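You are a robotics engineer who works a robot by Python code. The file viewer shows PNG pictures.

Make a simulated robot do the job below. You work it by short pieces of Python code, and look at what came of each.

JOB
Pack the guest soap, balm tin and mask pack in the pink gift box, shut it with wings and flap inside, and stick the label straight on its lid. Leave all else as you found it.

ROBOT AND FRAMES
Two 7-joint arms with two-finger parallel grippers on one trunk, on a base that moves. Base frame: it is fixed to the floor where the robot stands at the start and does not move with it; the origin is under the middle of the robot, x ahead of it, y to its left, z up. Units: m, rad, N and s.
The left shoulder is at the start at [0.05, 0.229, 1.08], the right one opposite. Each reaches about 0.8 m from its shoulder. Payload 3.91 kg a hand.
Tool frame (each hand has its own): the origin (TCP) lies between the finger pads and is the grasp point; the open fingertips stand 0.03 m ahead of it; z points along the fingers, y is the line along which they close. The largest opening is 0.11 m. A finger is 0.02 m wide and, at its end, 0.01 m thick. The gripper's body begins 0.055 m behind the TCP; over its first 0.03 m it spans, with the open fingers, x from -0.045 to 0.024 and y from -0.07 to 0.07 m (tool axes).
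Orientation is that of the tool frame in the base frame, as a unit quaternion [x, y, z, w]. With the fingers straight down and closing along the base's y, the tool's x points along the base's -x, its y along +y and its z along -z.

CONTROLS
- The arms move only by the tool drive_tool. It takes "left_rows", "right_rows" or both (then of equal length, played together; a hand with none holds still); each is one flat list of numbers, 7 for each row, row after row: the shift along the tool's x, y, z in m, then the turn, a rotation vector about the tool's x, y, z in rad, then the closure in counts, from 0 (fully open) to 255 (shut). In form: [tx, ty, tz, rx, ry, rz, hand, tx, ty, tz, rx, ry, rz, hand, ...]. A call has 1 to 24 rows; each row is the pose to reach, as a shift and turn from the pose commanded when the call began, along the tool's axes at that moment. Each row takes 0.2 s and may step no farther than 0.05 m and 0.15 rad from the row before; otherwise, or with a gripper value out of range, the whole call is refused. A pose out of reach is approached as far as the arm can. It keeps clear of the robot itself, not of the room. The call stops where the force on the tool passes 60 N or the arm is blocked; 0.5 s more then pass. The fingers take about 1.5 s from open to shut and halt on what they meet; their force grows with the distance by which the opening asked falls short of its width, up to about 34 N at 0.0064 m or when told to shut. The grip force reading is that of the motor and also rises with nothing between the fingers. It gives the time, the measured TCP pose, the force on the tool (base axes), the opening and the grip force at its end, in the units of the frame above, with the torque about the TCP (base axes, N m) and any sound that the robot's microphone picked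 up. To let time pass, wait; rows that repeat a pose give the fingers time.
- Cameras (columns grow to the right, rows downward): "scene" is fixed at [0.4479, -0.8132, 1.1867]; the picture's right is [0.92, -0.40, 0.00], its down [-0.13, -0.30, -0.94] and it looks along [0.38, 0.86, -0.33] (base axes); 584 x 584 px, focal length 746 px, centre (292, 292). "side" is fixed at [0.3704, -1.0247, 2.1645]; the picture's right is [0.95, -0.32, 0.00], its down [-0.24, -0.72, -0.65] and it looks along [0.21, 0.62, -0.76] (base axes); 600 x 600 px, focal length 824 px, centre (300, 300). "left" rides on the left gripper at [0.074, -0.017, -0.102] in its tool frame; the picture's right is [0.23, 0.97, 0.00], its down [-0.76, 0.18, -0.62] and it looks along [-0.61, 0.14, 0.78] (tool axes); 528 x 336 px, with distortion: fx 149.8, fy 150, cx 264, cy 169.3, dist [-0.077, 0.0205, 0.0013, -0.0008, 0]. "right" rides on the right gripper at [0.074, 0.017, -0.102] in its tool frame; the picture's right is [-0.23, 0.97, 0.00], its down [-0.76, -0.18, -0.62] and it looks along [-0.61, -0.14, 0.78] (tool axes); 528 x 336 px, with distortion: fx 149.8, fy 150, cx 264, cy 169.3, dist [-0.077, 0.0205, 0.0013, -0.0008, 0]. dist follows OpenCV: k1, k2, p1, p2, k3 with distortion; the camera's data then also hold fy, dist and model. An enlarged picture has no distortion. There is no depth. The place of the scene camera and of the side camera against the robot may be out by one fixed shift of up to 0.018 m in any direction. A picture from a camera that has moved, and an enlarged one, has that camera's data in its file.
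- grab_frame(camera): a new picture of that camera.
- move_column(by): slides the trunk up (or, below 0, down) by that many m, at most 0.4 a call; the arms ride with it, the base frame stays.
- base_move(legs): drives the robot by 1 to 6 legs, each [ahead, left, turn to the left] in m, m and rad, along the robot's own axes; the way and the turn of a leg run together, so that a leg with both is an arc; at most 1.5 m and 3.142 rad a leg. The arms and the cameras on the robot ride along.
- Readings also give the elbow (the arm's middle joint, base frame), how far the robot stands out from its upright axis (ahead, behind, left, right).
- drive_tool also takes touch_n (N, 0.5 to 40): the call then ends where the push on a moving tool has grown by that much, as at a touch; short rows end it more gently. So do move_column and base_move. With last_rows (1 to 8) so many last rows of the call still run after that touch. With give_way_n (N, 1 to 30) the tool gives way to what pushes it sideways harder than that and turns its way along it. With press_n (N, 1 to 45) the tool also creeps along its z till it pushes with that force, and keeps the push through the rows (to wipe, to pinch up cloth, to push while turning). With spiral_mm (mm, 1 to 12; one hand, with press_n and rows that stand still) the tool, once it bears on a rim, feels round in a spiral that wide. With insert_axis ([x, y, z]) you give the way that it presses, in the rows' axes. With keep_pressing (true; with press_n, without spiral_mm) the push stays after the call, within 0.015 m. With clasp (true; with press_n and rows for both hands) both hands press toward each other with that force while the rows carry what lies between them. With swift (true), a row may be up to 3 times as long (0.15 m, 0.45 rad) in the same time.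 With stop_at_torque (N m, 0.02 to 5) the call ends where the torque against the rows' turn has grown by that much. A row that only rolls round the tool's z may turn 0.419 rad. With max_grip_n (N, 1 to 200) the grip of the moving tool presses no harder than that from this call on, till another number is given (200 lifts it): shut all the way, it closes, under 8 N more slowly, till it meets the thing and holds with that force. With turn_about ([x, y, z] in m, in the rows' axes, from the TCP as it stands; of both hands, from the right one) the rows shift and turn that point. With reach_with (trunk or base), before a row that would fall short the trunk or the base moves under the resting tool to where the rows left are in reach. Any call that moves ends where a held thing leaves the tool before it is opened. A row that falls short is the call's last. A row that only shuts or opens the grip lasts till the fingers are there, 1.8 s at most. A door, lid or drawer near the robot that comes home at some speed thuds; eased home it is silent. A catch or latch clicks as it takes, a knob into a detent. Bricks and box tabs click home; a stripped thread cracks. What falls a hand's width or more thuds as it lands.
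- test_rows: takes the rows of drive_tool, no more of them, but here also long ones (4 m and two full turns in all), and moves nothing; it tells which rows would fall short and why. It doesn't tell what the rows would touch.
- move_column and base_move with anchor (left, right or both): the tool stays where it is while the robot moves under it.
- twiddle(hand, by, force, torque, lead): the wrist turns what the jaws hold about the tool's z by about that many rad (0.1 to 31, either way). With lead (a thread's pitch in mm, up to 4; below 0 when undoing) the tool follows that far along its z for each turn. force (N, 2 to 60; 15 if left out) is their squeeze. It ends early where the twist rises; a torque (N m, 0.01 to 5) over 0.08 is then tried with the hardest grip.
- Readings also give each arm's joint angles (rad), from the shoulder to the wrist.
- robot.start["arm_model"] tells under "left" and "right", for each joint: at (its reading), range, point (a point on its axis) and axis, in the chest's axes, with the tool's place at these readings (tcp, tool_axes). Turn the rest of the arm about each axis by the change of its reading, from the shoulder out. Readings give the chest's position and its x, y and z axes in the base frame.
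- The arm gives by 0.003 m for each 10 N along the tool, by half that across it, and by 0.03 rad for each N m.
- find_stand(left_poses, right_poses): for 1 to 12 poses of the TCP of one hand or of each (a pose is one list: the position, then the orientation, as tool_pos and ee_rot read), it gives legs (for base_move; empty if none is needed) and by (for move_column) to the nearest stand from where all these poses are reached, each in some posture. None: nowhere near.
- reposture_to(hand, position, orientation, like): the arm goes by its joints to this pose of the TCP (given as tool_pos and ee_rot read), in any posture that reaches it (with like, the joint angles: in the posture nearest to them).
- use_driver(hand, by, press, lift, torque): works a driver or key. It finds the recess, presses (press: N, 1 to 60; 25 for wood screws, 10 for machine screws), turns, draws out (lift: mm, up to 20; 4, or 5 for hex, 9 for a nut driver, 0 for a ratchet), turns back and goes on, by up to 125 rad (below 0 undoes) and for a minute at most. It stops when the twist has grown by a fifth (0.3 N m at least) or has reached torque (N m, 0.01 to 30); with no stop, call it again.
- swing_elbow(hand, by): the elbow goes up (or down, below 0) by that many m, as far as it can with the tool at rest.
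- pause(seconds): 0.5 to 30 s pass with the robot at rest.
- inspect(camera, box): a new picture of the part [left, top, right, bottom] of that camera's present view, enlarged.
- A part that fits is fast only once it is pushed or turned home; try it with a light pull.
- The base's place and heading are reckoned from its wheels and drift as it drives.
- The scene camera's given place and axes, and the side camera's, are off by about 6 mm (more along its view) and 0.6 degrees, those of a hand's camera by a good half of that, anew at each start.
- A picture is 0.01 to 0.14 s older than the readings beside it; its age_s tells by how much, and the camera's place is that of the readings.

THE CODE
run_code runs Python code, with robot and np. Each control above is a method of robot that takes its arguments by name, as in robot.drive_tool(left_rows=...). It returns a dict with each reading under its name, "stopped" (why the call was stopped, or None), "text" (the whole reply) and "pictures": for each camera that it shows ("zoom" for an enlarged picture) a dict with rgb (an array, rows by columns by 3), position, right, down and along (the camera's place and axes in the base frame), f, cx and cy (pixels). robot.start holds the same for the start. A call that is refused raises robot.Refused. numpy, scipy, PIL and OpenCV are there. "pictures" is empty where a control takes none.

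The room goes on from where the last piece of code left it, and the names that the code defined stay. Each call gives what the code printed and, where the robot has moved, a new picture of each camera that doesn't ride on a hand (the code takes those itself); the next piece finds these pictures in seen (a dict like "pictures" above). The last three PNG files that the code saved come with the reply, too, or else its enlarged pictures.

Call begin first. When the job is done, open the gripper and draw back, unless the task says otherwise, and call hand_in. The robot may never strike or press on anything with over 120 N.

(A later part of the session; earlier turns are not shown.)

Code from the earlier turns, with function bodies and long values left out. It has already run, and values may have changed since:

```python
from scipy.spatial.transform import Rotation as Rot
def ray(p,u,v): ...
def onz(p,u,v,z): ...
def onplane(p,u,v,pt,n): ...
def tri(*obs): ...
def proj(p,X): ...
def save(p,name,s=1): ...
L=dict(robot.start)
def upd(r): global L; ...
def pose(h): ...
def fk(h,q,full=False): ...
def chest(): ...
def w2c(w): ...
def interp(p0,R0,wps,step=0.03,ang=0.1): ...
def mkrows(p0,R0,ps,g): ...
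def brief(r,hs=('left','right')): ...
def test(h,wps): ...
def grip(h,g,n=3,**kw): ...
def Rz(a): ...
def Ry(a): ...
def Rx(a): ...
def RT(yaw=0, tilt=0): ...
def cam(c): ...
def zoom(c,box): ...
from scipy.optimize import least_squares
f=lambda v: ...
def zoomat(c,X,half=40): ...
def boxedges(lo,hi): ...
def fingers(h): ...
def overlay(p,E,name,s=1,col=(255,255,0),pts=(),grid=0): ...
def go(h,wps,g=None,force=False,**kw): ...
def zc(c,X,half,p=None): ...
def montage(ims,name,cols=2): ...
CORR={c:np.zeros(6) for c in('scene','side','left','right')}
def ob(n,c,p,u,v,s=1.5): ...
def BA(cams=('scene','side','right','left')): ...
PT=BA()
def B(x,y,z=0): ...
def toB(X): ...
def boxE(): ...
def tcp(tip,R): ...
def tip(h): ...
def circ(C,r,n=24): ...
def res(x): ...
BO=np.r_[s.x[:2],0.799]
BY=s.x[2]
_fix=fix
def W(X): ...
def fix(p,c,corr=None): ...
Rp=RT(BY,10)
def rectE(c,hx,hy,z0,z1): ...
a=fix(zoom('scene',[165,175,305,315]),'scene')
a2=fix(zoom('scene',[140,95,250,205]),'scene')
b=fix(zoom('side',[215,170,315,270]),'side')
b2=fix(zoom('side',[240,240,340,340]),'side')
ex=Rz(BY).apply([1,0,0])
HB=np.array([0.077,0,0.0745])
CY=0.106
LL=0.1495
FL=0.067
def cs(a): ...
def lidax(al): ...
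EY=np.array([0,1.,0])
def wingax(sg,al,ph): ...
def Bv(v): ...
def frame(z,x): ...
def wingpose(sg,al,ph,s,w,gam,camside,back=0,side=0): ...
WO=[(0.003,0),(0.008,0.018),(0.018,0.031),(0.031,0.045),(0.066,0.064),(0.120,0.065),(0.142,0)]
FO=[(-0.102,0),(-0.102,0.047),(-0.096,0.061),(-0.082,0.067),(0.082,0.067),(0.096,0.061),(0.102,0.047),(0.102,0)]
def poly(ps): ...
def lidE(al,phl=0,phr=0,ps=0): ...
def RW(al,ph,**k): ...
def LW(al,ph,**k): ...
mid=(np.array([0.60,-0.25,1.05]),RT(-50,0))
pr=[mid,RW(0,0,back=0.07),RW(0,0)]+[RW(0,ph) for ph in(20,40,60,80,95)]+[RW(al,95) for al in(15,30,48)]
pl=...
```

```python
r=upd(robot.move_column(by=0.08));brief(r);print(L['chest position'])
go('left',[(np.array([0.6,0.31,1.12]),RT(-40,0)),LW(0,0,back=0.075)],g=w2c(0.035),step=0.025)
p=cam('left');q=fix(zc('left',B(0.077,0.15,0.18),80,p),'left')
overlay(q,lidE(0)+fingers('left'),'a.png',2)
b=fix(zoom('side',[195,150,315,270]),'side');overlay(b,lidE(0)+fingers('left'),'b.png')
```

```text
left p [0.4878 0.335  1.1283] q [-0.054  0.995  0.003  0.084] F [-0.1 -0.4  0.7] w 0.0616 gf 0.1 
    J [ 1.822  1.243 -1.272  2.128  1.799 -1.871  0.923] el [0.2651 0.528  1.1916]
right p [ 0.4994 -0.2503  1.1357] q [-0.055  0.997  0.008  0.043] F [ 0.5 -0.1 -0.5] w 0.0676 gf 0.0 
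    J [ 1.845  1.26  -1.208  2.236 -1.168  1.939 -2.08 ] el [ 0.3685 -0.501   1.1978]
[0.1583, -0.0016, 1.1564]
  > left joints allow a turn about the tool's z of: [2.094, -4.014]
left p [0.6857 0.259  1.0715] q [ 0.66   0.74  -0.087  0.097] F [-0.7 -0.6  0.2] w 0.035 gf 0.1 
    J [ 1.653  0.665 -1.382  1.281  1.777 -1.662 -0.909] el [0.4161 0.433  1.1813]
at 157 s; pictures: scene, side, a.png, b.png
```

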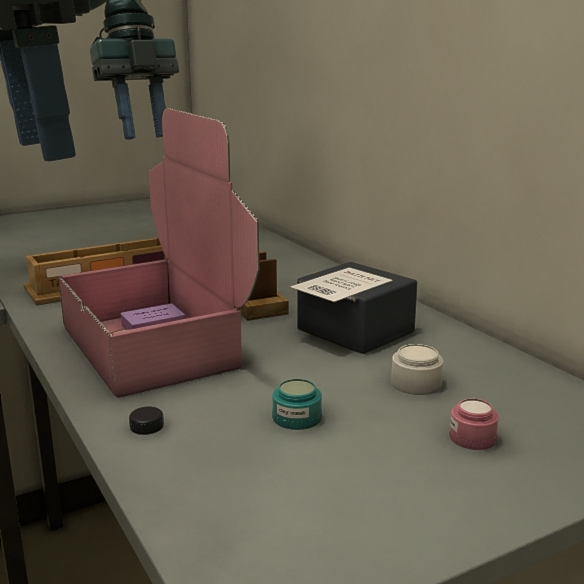

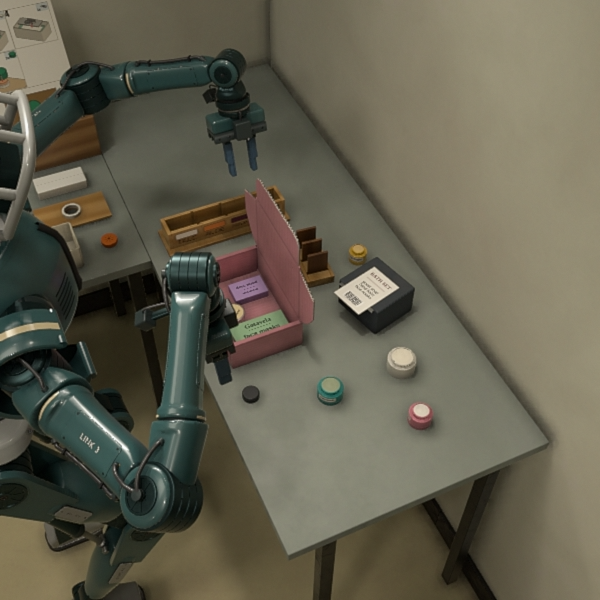

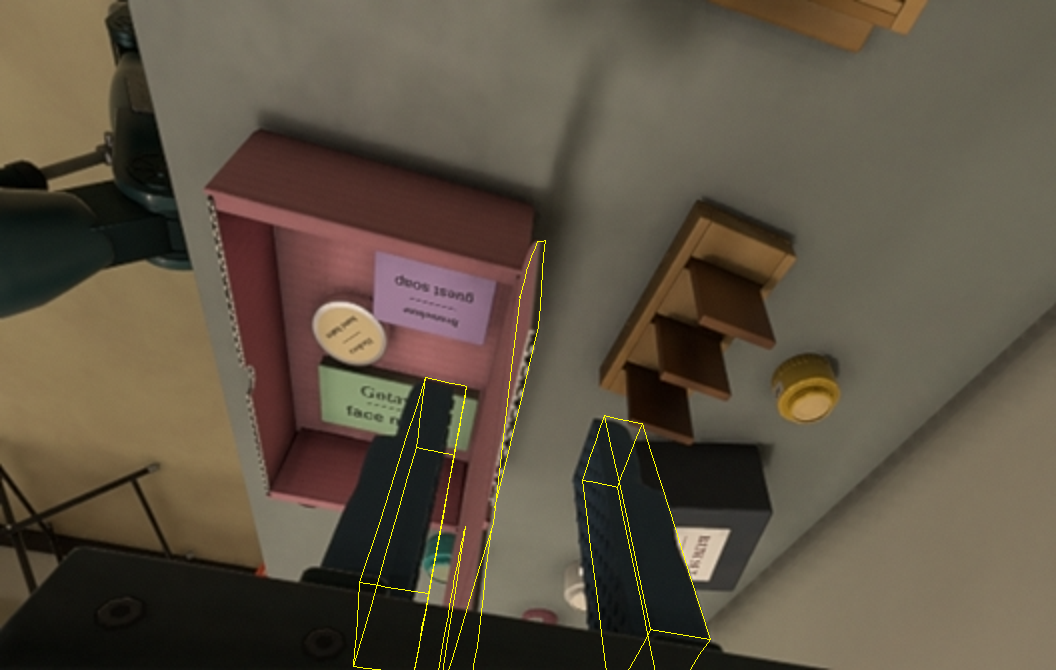

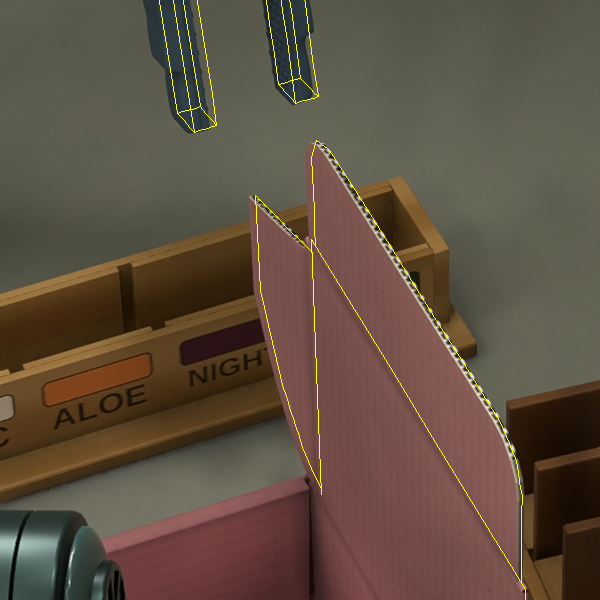

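```python
go('left',[LW(0,0)],step=0.012,quiet=True)
grip('left',w2c(0.008),n=4)
grip('left',w2c(0.002),n=4,max_grip_n=6)
go('left',[LW(0,ph) for ph in range(5,51,5)],ang=0.09)
def look(E=(),name='a.png',sb=[30,90,320,380],db=[160,165,360,365]):
    global LA,LB
    LA=fix(zoom('scene',sb),'scene');LB=fix(zoom('side',db),'side')
    montage([overlay(LA,E,None),overlay(LB,E,None)],name)
look(lidE(0,50,0)+boxE())
p=cam('left');overlay(fix(p,'left'),lidE(0,50,0),'b.png',2)
```

```text
> left joints allow a turn about the tool's z of: [2.094, -3.84]
left p [0.6882 0.2397 0.9971] q [ 0.662  0.738 -0.086  0.097] F [-0.4 -0.5 -0.6] w 0.0108 gf 0.0 
    J [ 1.532  0.656 -1.429  1.333  1.717 -1.515 -0.892] el [0.4189 0.4332 1.1492]
  > left joints allow a turn about the tool's z of: [2.094, -3.84]
left p [0.6884 0.2399 0.9971] q [ 0.662  0.739 -0.086  0.097] F [0.1 0.  0.5] w 0.0028 gf 7.8 
    J [ 1.532  0.656 -1.429  1.335  1.716 -1.513 -0.892] el [0.4189 0.4332 1.1492]
  > left joints allow a turn about the tool's z of: [3.142, -2.618]
left p [0.6506 0.2152 0.9986] q [ 0.286  0.95  -0.039  0.123] F [-1.   0.1 -0.2] w 0.0028 gf 7.8 
    J [ 1.564  0.759 -1.492  1.723  1.511 -1.393  0.271] el [0.3973 0.4558 1.1605]
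at 166 s; pictures: scene, side, a.png, b.png
```

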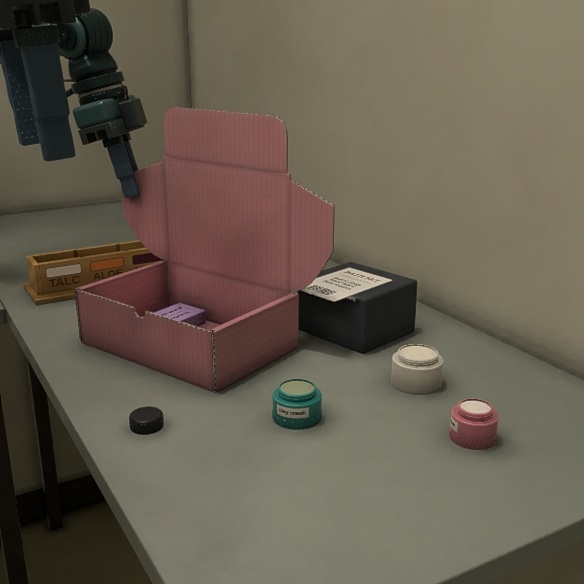

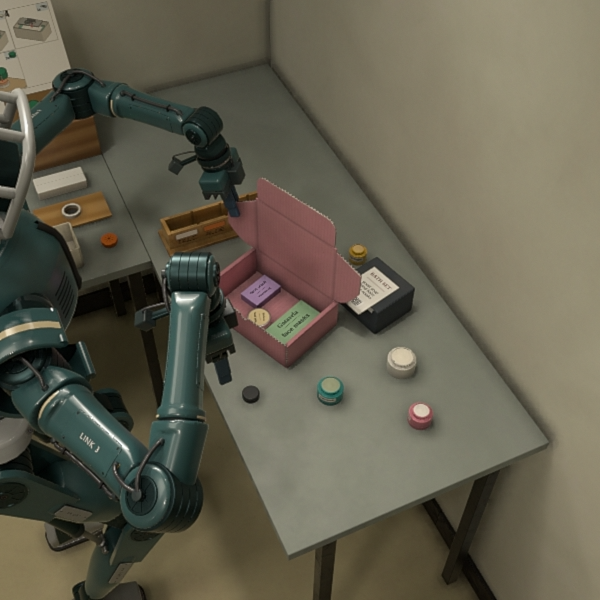

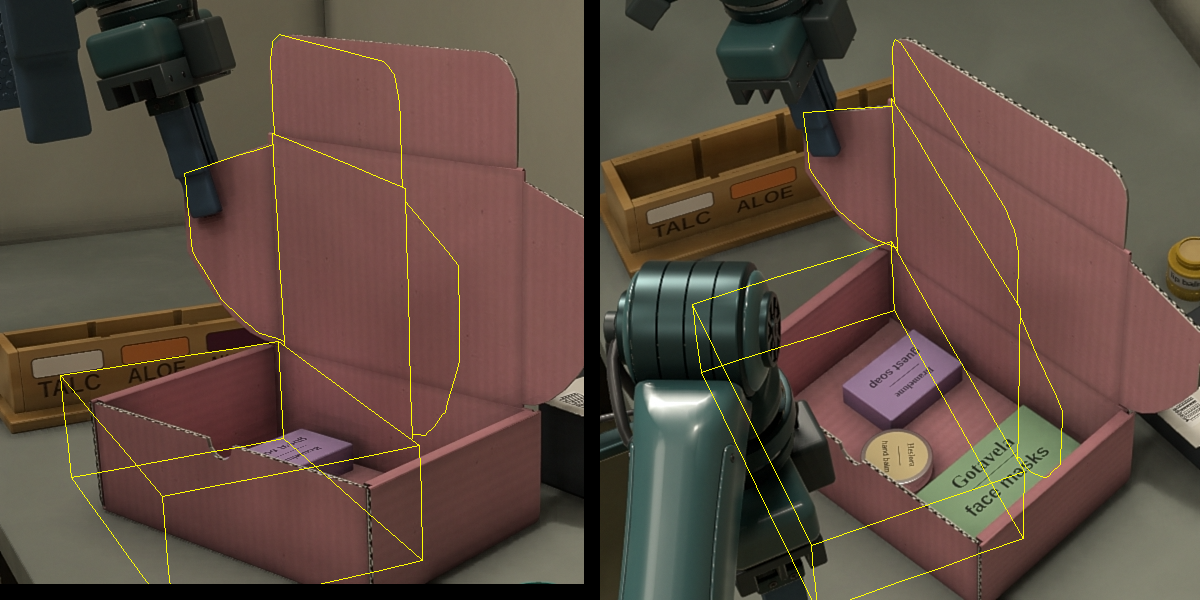

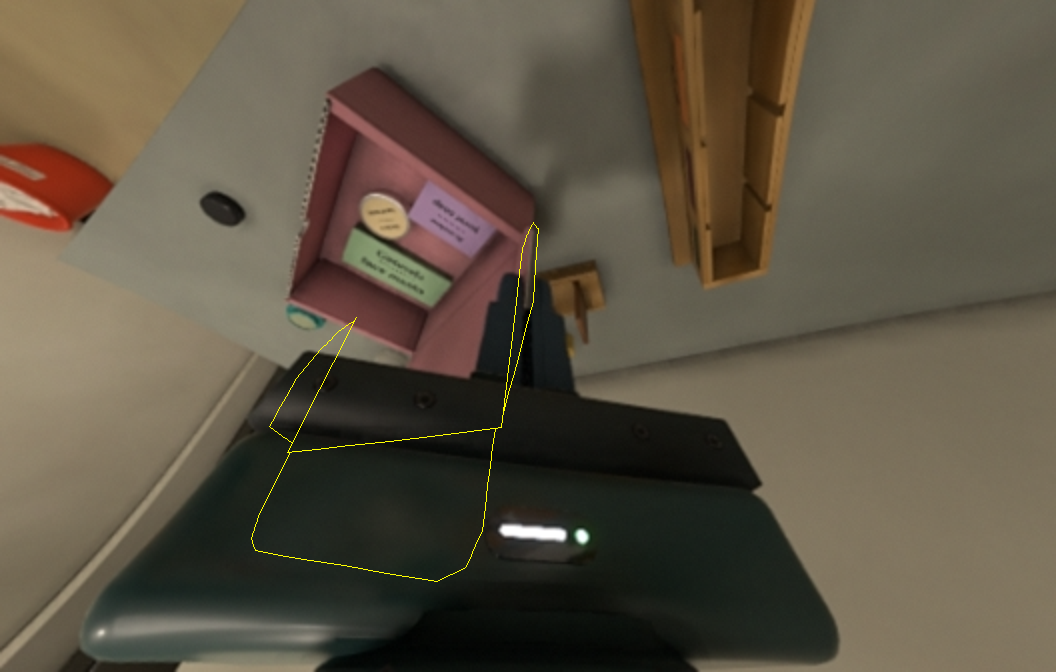

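```python
print(L['left_moment'],upd(robot.pause(seconds=2))['left_moment'],L['left_ft_force'])
NF,e=tri((LA,370,487),(LB,980-600,541));NB,e2=tri((LA,540,407),(LB,1133-600,413));print(toB(NF),toB(NB),e,e2)
d=NB-NF;print(np.degrees(np.arctan2(d[1],d[0]))-BY)
a=fix(zoom('scene',[270,230,430,390]),'scene');b=fix(zoom('side',[290,220,430,360]),'side')
labE=[(W(PT[i]),W(PT[j])) for i,j in(('labFL','labFR'),('labFR','labBR'),('labBR','labBL'),('labBL','labFL'))]
montage([overlay(a,labE,None),overlay(b,labE,None)],'a.png')
p=cam('left');save(zoom('left',[220,90,340,190]),'b.png',2)
```

```text
[-0.01, 0.1, -0.13] [-0.01, 0.08, -0.11] [-0.1, 0.3, -0.1]
[ 0.0264 -0.1586  0.0733] [ 0.1646 -0.1039  0.0785] [0.0004, 0.0004] [0.0004, 0.0004]
21.599715824914366
at 168 s; pictures: scene, side, a.png, b.png
```

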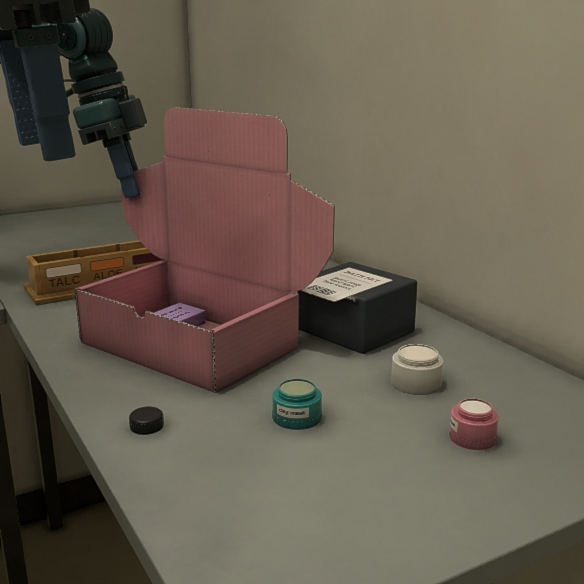

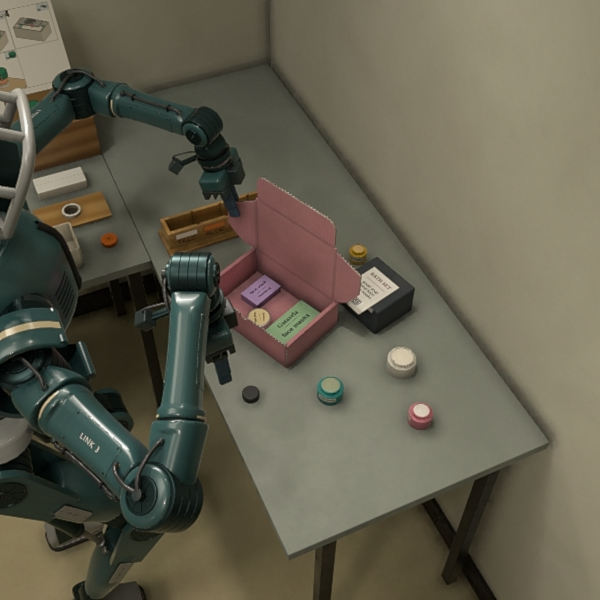

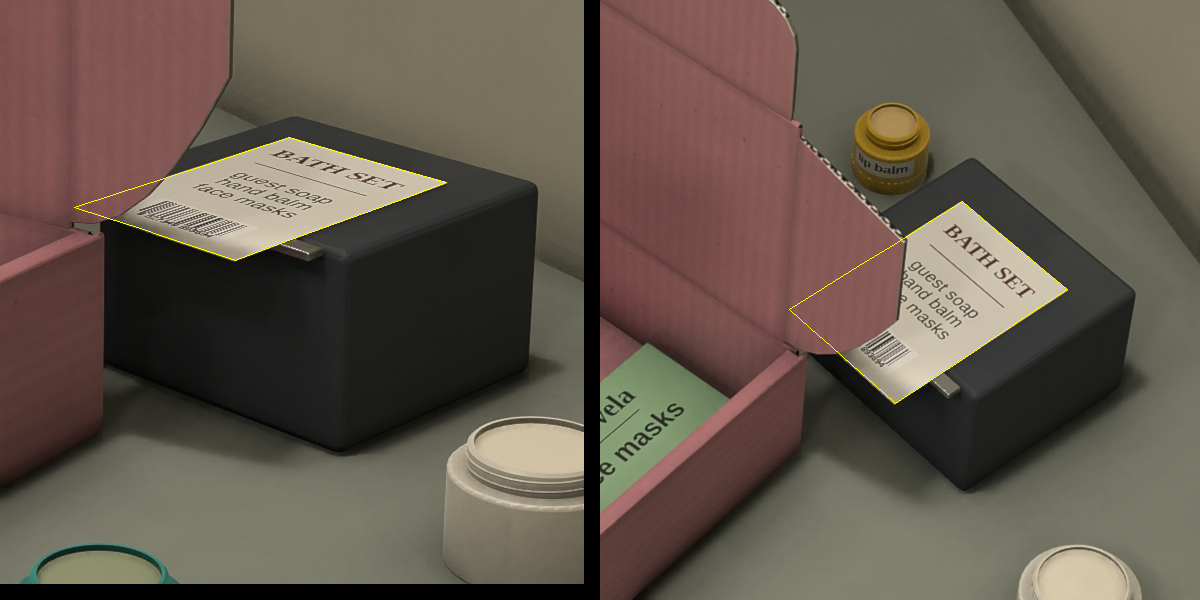

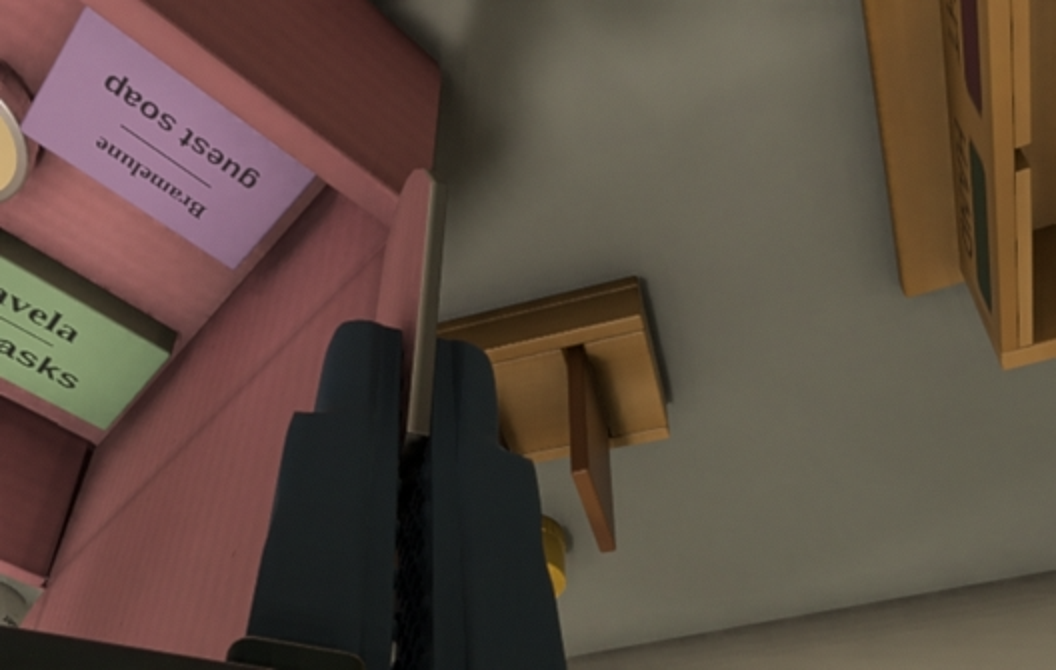

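```python
for ph in(45,40,35):
    go('left',[LW(0,ph)],quiet=True);r=upd(robot.pause(seconds=1));print(ph,L['left_moment'],L['left_ft_force'])
grip('left',w2c(0.045),n=5)
go('left',[LW(0,35,back=0.075)],step=0.015,quiet=True)
look(boxE(),sb=[60,90,350,400],db=[190,165,390,375])
p=cam('left');q=fix(zc('left',B(0.07,0.10,0.1),90,p),'left');save(q,'b.png',2)
```

```text
45 [-0.02, 0.0, -0.06] [-0.5, -0.9, -0.6]
40 [0.02, 0.05, -0.04] [0.1, 0.3, 0.2]
35 [-0.07, -0.01, 0.0] [-0.6, 0.8, -0.1]
  > left joints allow a turn about the tool's z of: [2.793, -2.967]
left p [0.6593 0.2283 0.9967] q [ 0.406  0.905 -0.052  0.121] F [ 0.6 -0.7 -1.1] w 0.0447 gf 0.0 
    J [ 1.541  0.768 -1.464  1.642  1.573 -1.395 -0.077] el [0.3964 0.4576 1.1561]
at 176 s; pictures: scene, side, a.png, b.png
```

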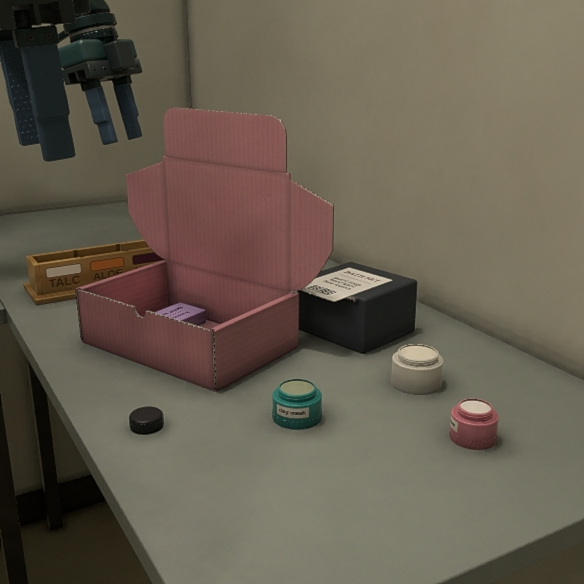

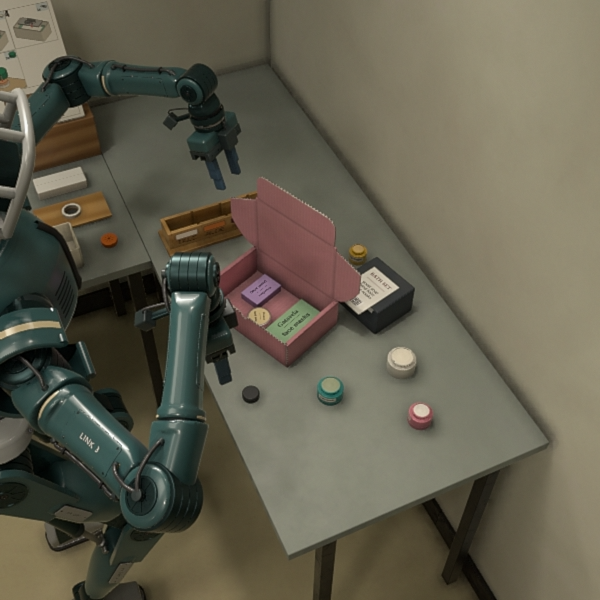

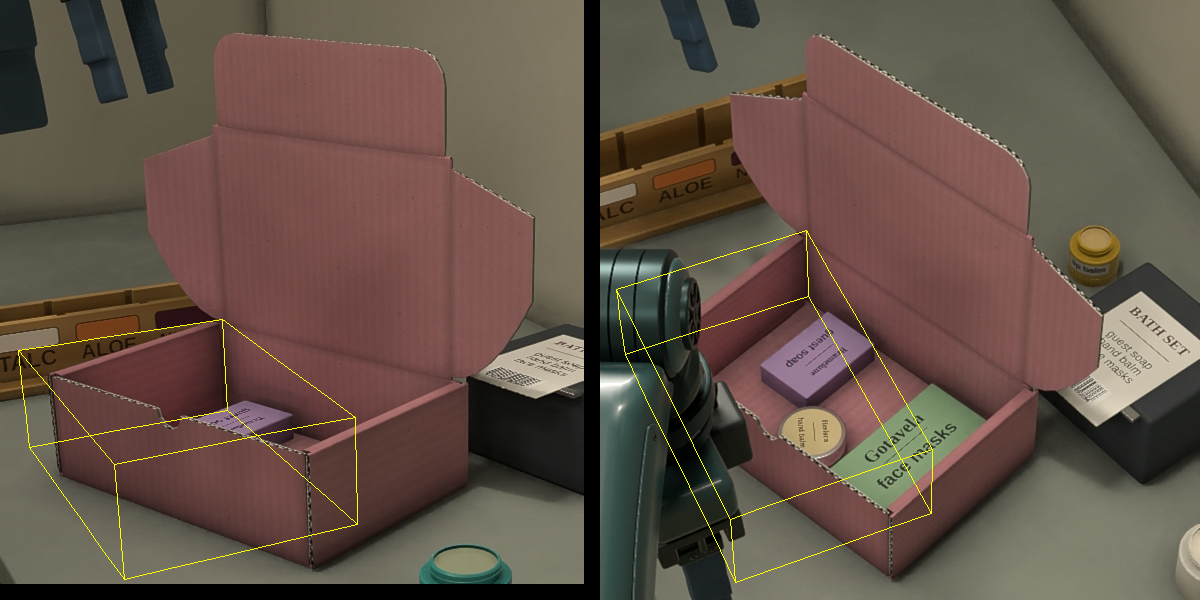

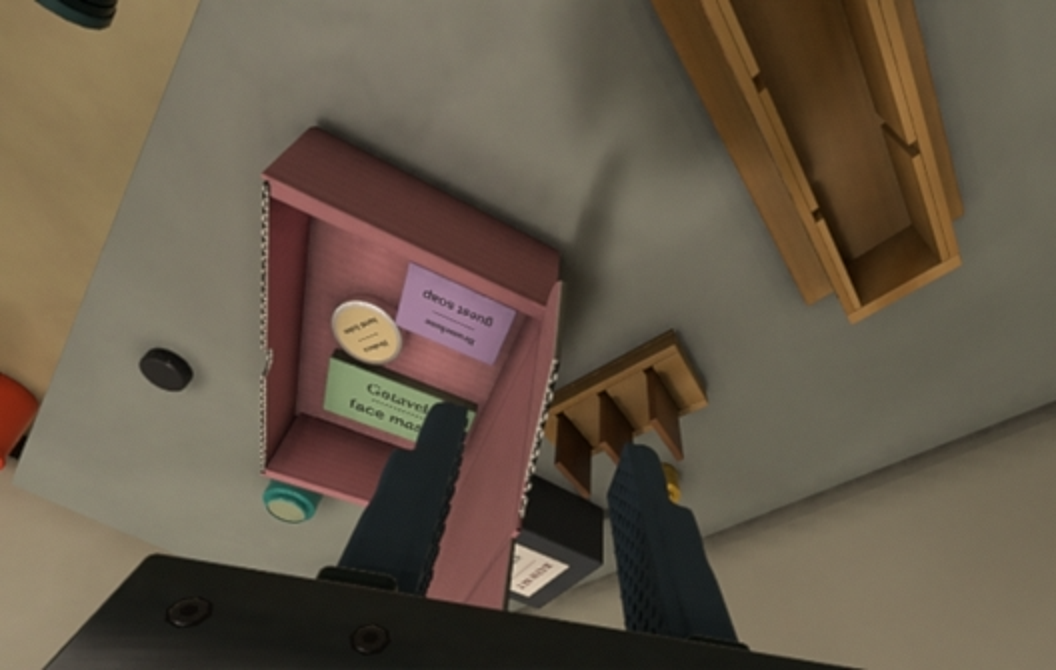

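```python
BOh,BYh=BO.copy(),BY   # home pose of the box in the present robot frame
ST=dict(al=0.,pl=0.,pr=0.,ps=0.)
def mpt(n,st):
    es,ew=lidax(st['al'])
    if n[0] in'NF' and n[1] in'FB' and len(n)==3:
        return np.array([-0.0765 if n[1]=='F' else 0.078,-0.1185 if n[0]=='N' else 0.1185,0.0745 if n[2]=='t' else 0])
    sg=-1 if n[-1]=='N' else 1
    if n[:-1]=='lid': return HB+sg*CY*EY+LL*es
    if n[:-1] in('wt','wb'):
        _,eo=wingax(sg,st['al'],st['pr'] if sg<0 else st['pl']);return HB+sg*CY*EY+(0.12 if n[1]=='t' else 0.066)*es+0.065*eo
    if n[:-1]=='flap':
        c,s=cs(st['ps']);return HB+LL*es+sg*0.085*EY+FL*(es*c+ew*s)
def fitbox(obs,free=('x','y','yaw','al','pl','pr','ps'),apply=True):
    global BO,BY
    cur=dict(x=BO[0]*1000,y=BO[1]*1000,yaw=BY,**ST)
    def res(v):
        st=dict(cur);st.update(zip(free,v));o=np.array([st['x']/1000,st['y']/1000,0.799]);r=[]
        for p,d in obs:
            for n,uv in d.items(): r+=list(proj(p,o+Rz(st['yaw']).apply(mpt(n,st)))[0]-uv)
        return np.r_[r,0.01*(v-np.array([cur[k] for k in free]))]
    s=least_squares(res,[cur[k] for k in free]);cur.update(zip(free,s.x))
    print({k:round(float(v),1) for k,v in cur.items()},'rms',round(float(np.sqrt(np.mean(s.fun**2))),2),'max',round(float(abs(s.fun).max()),1))
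    if apply:
        BO=np.array([cur['x']/1000,cur['y']/1000,0.799]);BY=cur['yaw']
        for k in ST: ST[k]=cur[k]
def boxE(): return [(B(*a),B(*b)) for a,b in boxedges([-0.0765,-0.1185,0],[0.078,0.1185,0.0745])]
def modelE(): return boxE()+lidE(ST['al'],ST['pl'],ST['pr'],ST['ps'])
fitbox([(LA,dict(NFt=(310,453),NFb=(314,568),NBt=(467,383),NBb=(467,483),FFt=(51,376),lidN=(450,158),lidF=(215,126),wtN=(532,217),wtF=(145,160),wbF=(149,227))),
 (LB,dict(NFt=(292,512),NFb=(294,578),NBt=(437,392),lidN=(432,237),lidF=(205,93),wtN=(501,315),wtF=(131,93),wbF=(135,140)))])
montage([overlay(LA,modelE(),None),overlay(LB,modelE(),None)],'a.png')
slatE=[(W([0.835,y,0.875]),W([0.79,y,0.875])) for y in(0.1363,0.1763,0.2163)]
overlay(q,modelE()+slatE,'b.png',2)
print(BOh,BYh)
```

```text
{'x': 681.2, 'y': 57.4, 'yaw': 30.4, 'al': 0.3, 'pl': 10.7, 'pr': 1.9, 'ps': 0.0} rms 1.32 max 4.4
[0.6301 0.0718 0.799 ] 6.454631711097583
at 176 s; pictures: a.png, b.png
```

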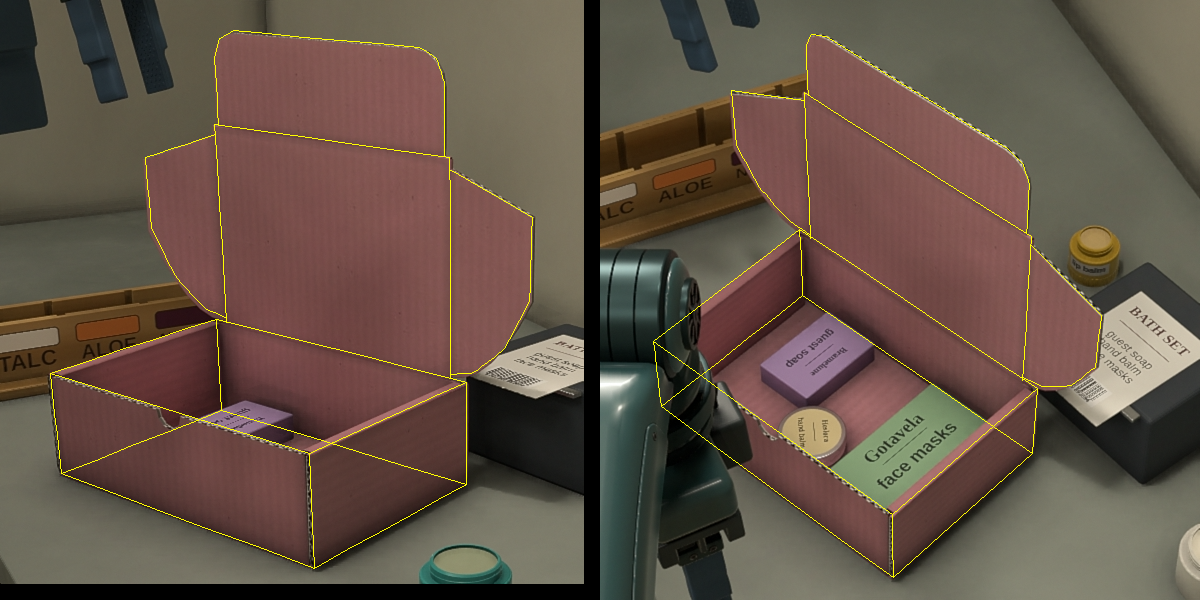

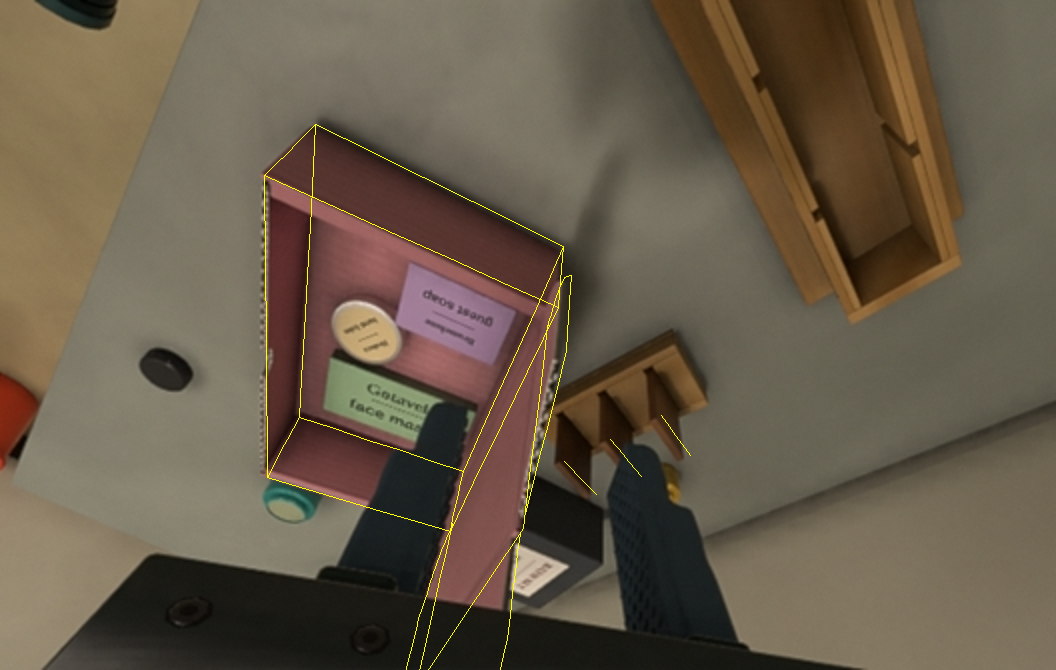

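```python
go('left',[([0.62,0.33,1.12],RT(-40,10))],quiet=True)
def wallpose(sg,o,yaw,dz=0,bx=-0.05,tilt=8):
    R=RT(yaw,tilt);return tcp(np.array(o)+Rz(yaw).apply([bx,sg*0.1138,0.054+dz]),R),R
go('right',[wallpose(-1,BO+[-0.05,-0.03,0],BY-15,0.12),wallpose(-1,BO,BY,0.04)],g=w2c(0.035),step=0.02)
p=cam('right');q=fix(zc('right',B(-0.03,-0.114,0.07),80,p),'right')
overlay(q,modelE()+fingers('right'),'a.png',2)
```

```text
> right joints allow a turn about the tool's z of: [5.934, -0.349]
right p [ 0.6919 -0.0693  0.9206] q [-0.26   0.963  0.018  0.064] F [-0.4  0.4  0.7] w 0.0351 gf 0.0 
    J [ 1.428  0.553 -1.518  1.553 -1.766  1.435 -2.557] el [ 0.5196 -0.3384  1.1205]
at 182 s; pictures: scene, side, a.png
```

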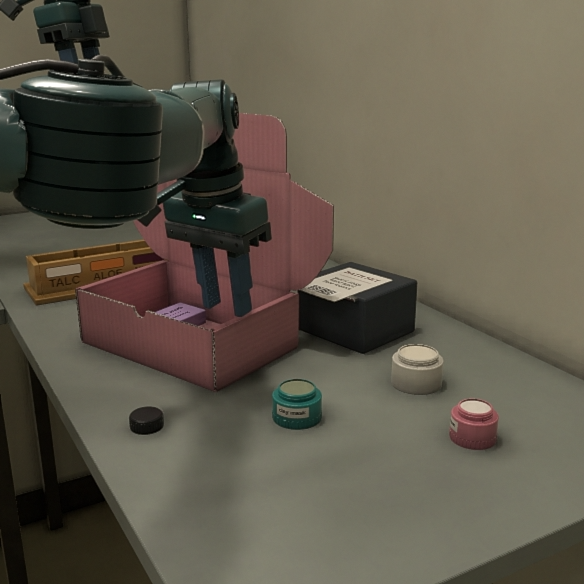

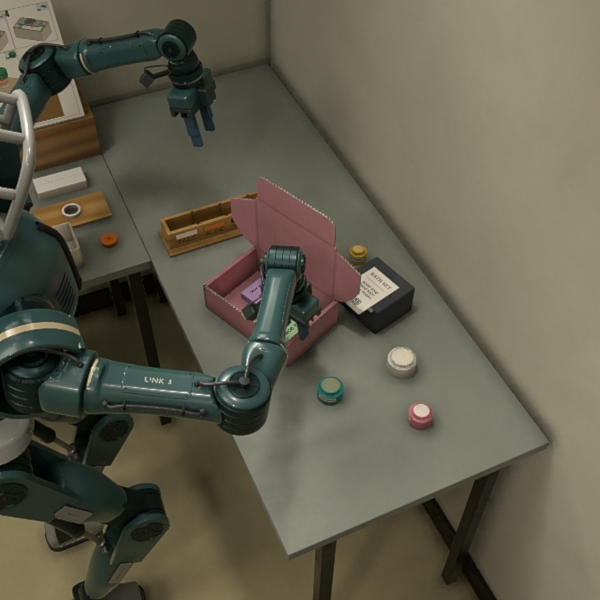

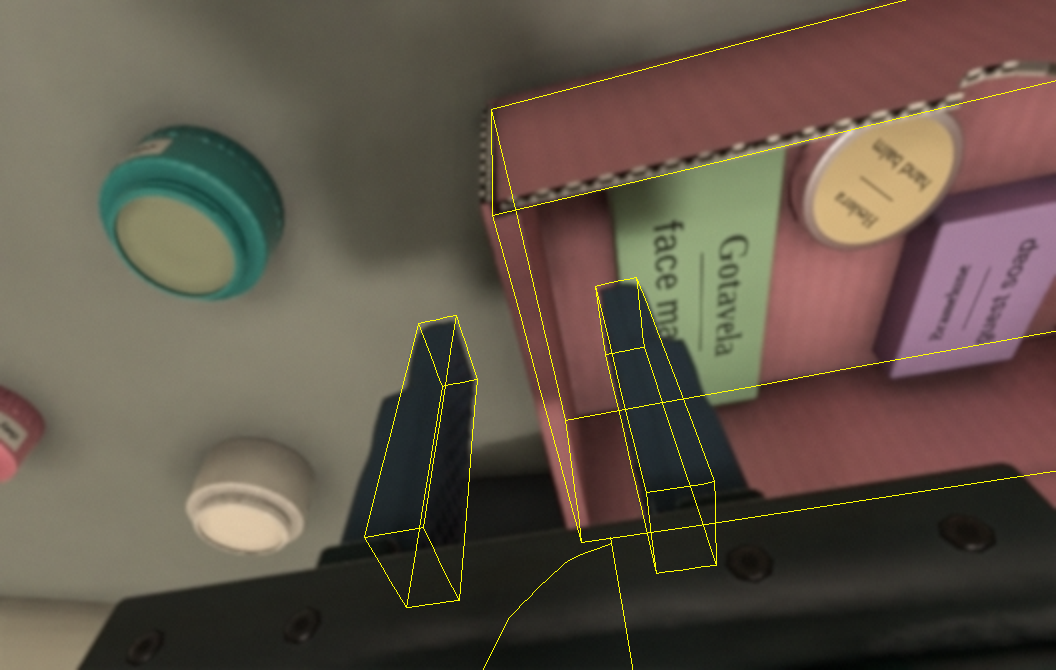

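```python
def wallpose(sg,o,yaw,dz=0,bx=-0.05,tilt=8,wy=0.1152):
    R=RT(yaw,tilt);return tcp(np.array(o)+Rz(yaw).apply([bx,sg*wy,0.054+dz]),R),R
go('right',[wallpose(-1,BO,BY)],step=0.01,quiet=True)
grip('right',w2c(0.016),n=4)
grip('right',255,n=3,max_grip_n=15)
piv=B(0.077,0.106,0);rel=np.array([0.077,0.106,0])
tgtO=BOh+Rz(BYh).apply([-0.005,0.025,0]);pivT=tgtO+Rz(BYh).apply(rel)
wps=[]
for t in np.linspace(0,1,13)[1:]:
    yw=BY+(BYh-BY)*t;pv=piv+(pivT-piv)*t
    wps.append(wallpose(-1,pv-Rz(yw).apply(rel),yw))
go('right',wps,step=0.008)
BO=tgtO.copy();BY=BYh
look(modelE(),sb=[20,90,310,380],db=[160,160,360,370])
p=cam('left');q=fix(zc('left',B(0.0,0.05,0.1),90,p),'left');overlay(q,modelE()+slatE,'b.png',2)
```

```text
> right joints allow a turn about the tool's z of: [6.109, -0.349]
right p [ 0.6931 -0.069   0.8841] q [-0.263  0.962  0.017  0.071] F [-0.4  0.5  0.8] w 0.0172 gf 0.1 
    J [ 1.367  0.548 -1.55   1.532 -1.824  1.36  -2.564] el [ 0.5155 -0.3394  1.1027]
  > right joints allow a turn about the tool's z of: [6.109, -0.349]
right p [ 0.6933 -0.0691  0.8841] q [-0.262  0.962  0.017  0.07 ] F [0.8 0.1 0.6] w 0.0095 gf 17.4 
    J [ 1.367  0.55  -1.548  1.532 -1.824  1.36  -2.562] el [ 0.5162 -0.338   1.102 ]
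  > right joints allow a turn about the tool's z of: [5.061, -1.222]
right p [ 0.5803 -0.0257  0.8839] q [-0.059  0.996  0.003  0.07 ] F [0.7 0.  3.1] w 0.0094 gf 16.9 
    J [ 1.354  0.501 -1.597  1.901 -1.932  1.489 -1.731] el [ 0.52   -0.3242  1.0924]
at 192 s; pictures: scene, side, a.png, b.png
```

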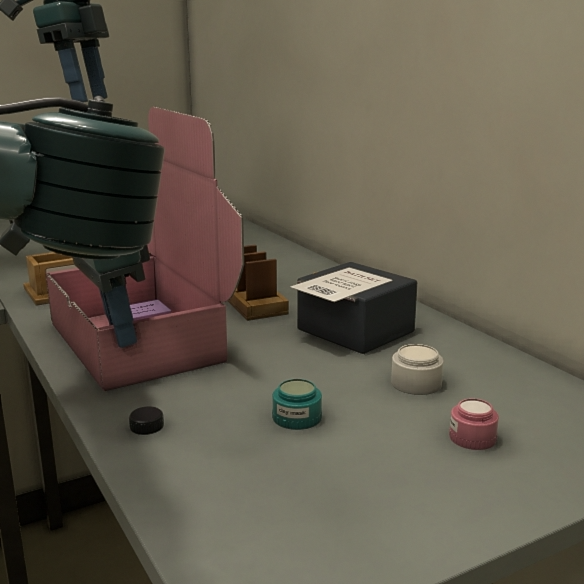

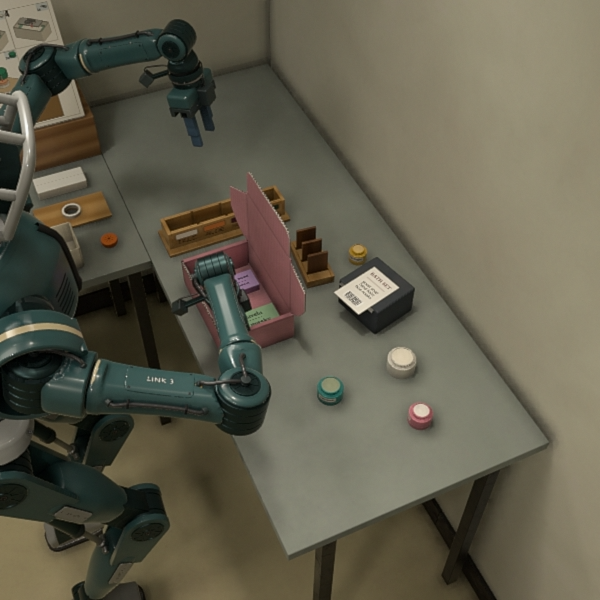

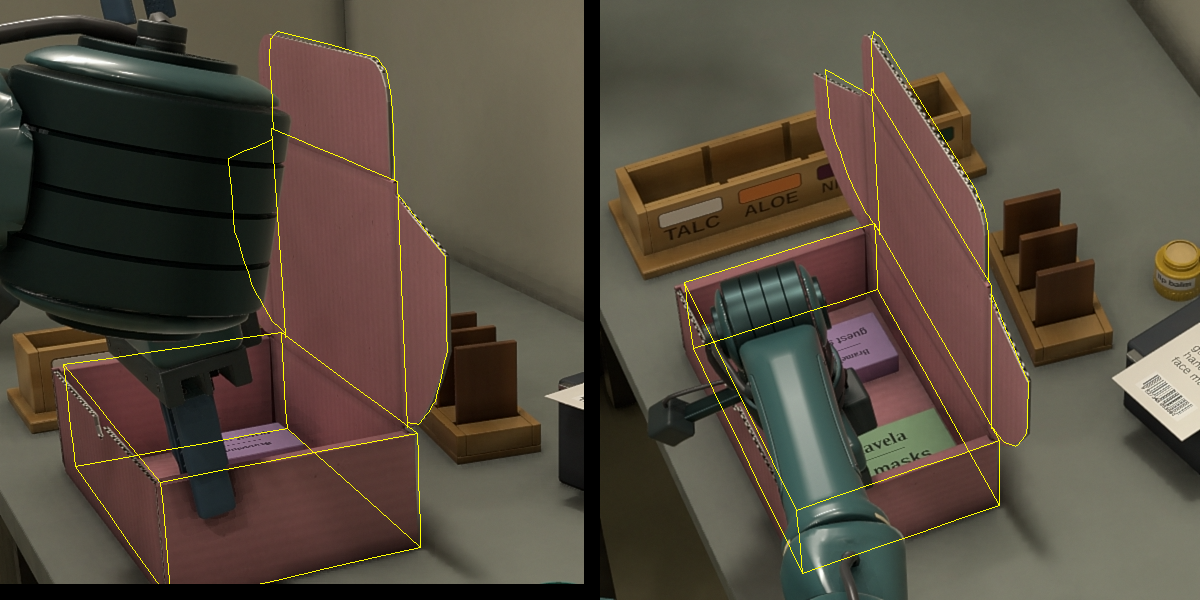

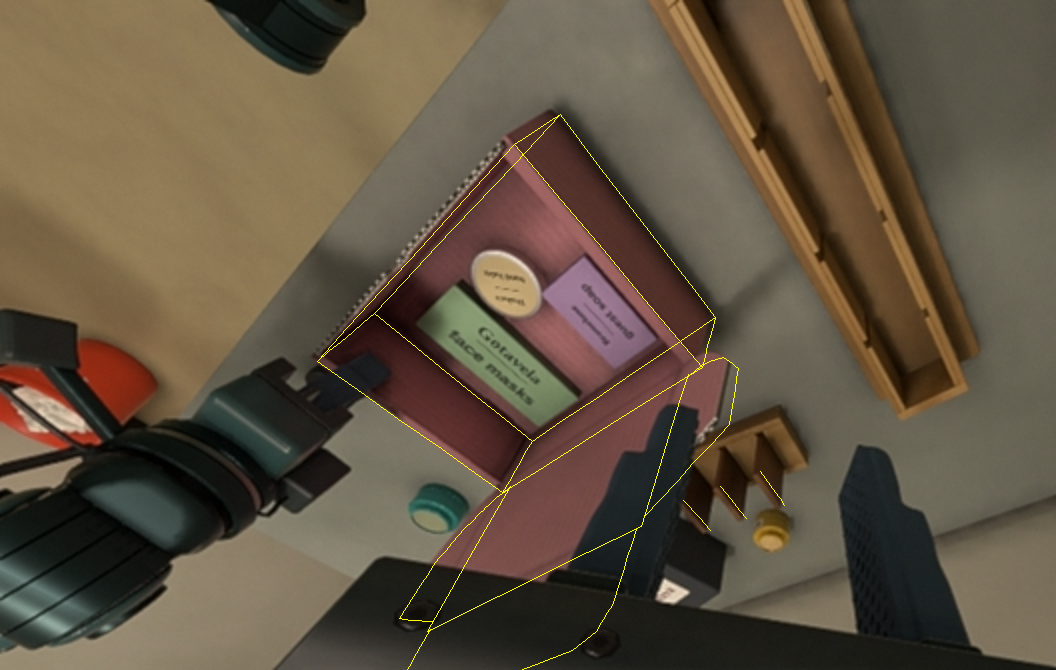

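```python
fitbox([(LA,dict(NFt=(158,483),NBt=(418,433),NBb=(419,547),FFt=(53,367),lidN=(396,182),wtN=(448,254))),
 (LB,dict(NBt=(399,440),NBb=(399,504),FFt=(77,287),FBt=(267,228),lidN=(388,287),lidF=(264,95),wtN=(428,376),wtF=(216,74),wbF=(218,118)))],free=('x','y','yaw','al','pl','pr'))
LK=[(B(*mpt(n,ST)),q,np.array(uv)/2) for n,uv in dict(FFt=(506,138),FFb=(553,110),NFt=(314,357),NBt=(497,491)).items()]
P,R=pose('left');w_=L['left_grip_width']/2
print([proj(q,P+R.apply([0.01,s_*w_,0.03]))[0]*2 for s_ in(1,-1)])
LK+=[(P+R.apply([0.01,w_,0.03]),q,np.array([857,446])/2),(P+R.apply([0.01,-w_,0.03]),q,np.array([698,409])/2)]
s=least_squares(lambda v: np.r_[np.concatenate([proj(_fix(p_,'left',v),X)[0]-uv for X,p_,uv in LK]),v/np.array([.004]*3+[.007]*3)],np.zeros(6),x_scale=0.01)
print(s.x,s.fun)
CORR['left']=s.x
def flappose(sg,al,ps,l=0.04,y=0.086,gam=10,camside=1,back=0):
    es,ew=lidax(al);c,s=cs(ps);ef=es*c+ew*s;cg,sgm=cs(gam)
    z=-(sg*EY*cg+ef*sgm);x=camside*(ef*cg-sg*EY*sgm)
    t=HB+LL*es+l*ef+sg*y*EY-z*back
    R=frame(Bv(z),Bv(x));return tcp(B(*t),R),R
pl=[flappose(1,0,0,back=0.06),flappose(1,0,0)]+[flappose(1,0,ps) for ps in range(15,136,15)]
print(test('left',pl))
pl=[flappose(1,0,0,back=0.06,camside=-1),flappose(1,0,0,camside=-1)]+[flappose(1,0,ps,camside=-1) for ps in range(15,136,15)]
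print(test('left',pl))
```

```text
{'x': 618.6, 'y': 94.9, 'yaw': 7.9, 'al': 0.4, 'pl': 10.0, 'pr': 0.4, 'ps': 0.0} rms 2.09 max 7.0
[array([866.2397, 441.1945]), array([709.6043, 408.0353])]
[ 0.003   0.0008 -0.0011  0.0096  0.0022 -0.0179] [-1.3385 -0.6383 -0.3479 -0.0725  0.041   0.8255  1.3545 -0.1342 -0.7504 -0.2637  1.2411  0.3763  0.7484  0.2079 -0.2678  1.3727  0.3154 -2.5528]
every row is in reach
left hand would fall short: row 10, 11 (row 10: joint 7 at its end (1 is at the shoulder); short by 0.01 m and 0.209 rad; another posture of the arm reaches the last pose; with reach_with the robot looks for a place from which the rows are in reach)
at 192 s; pictures: scene, side
```

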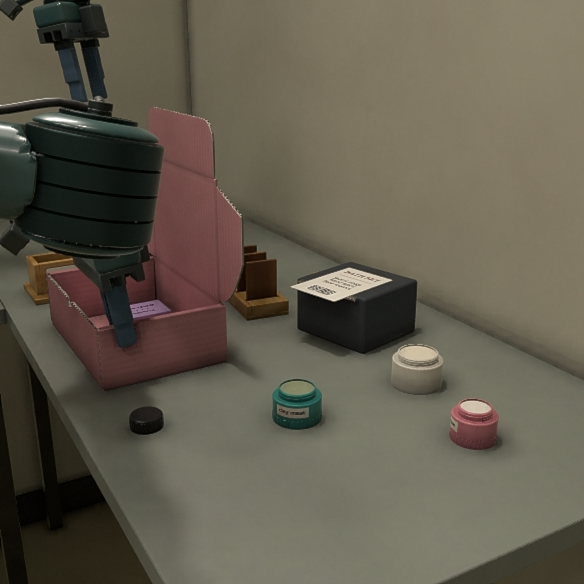

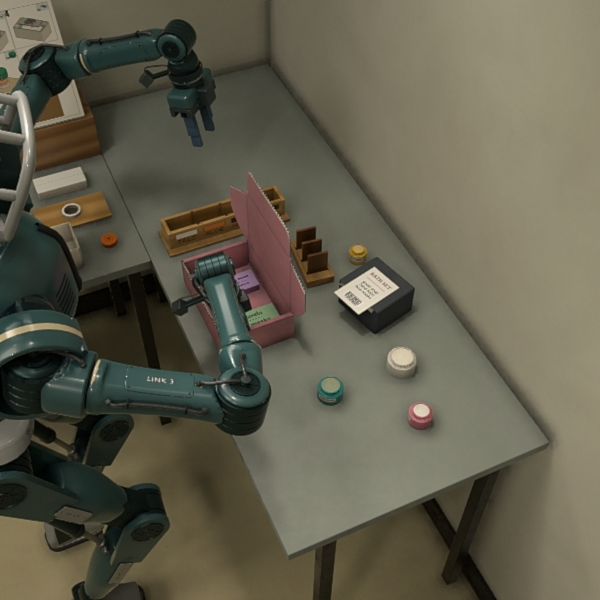

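```python
P1,R1=flappose(1,0,0,back=0.05)
go('left',[(P1+Bv([0,0.04,0.02]),R1),(P1,R1)],g=w2c(0.03),step=0.02,ang=0.12)
p=cam('left');q=fix(zc('left',B(0.077,0.1,0.25),80,p),'left');overlay(q,modelE()+fingers('left'),'b.png',2)
look(modelE()+fingers('left'),sb=[100,70,260,230],db=[190,130,320,260])
```

```text
> left joints allow a turn about the tool's z of: [5.061, -1.396]
left p [0.6727 0.2681 1.077 ] q [ 0.579 -0.502  0.484  0.423] F [-0.8  0.   1.3] w 0.0299 gf 0.0 
    J [ 1.063  0.857 -0.864  1.253  2.505 -1.339  1.801] el [0.351  0.4737 1.0643]
at 198 s; pictures: scene, side, b.png, a.png
```

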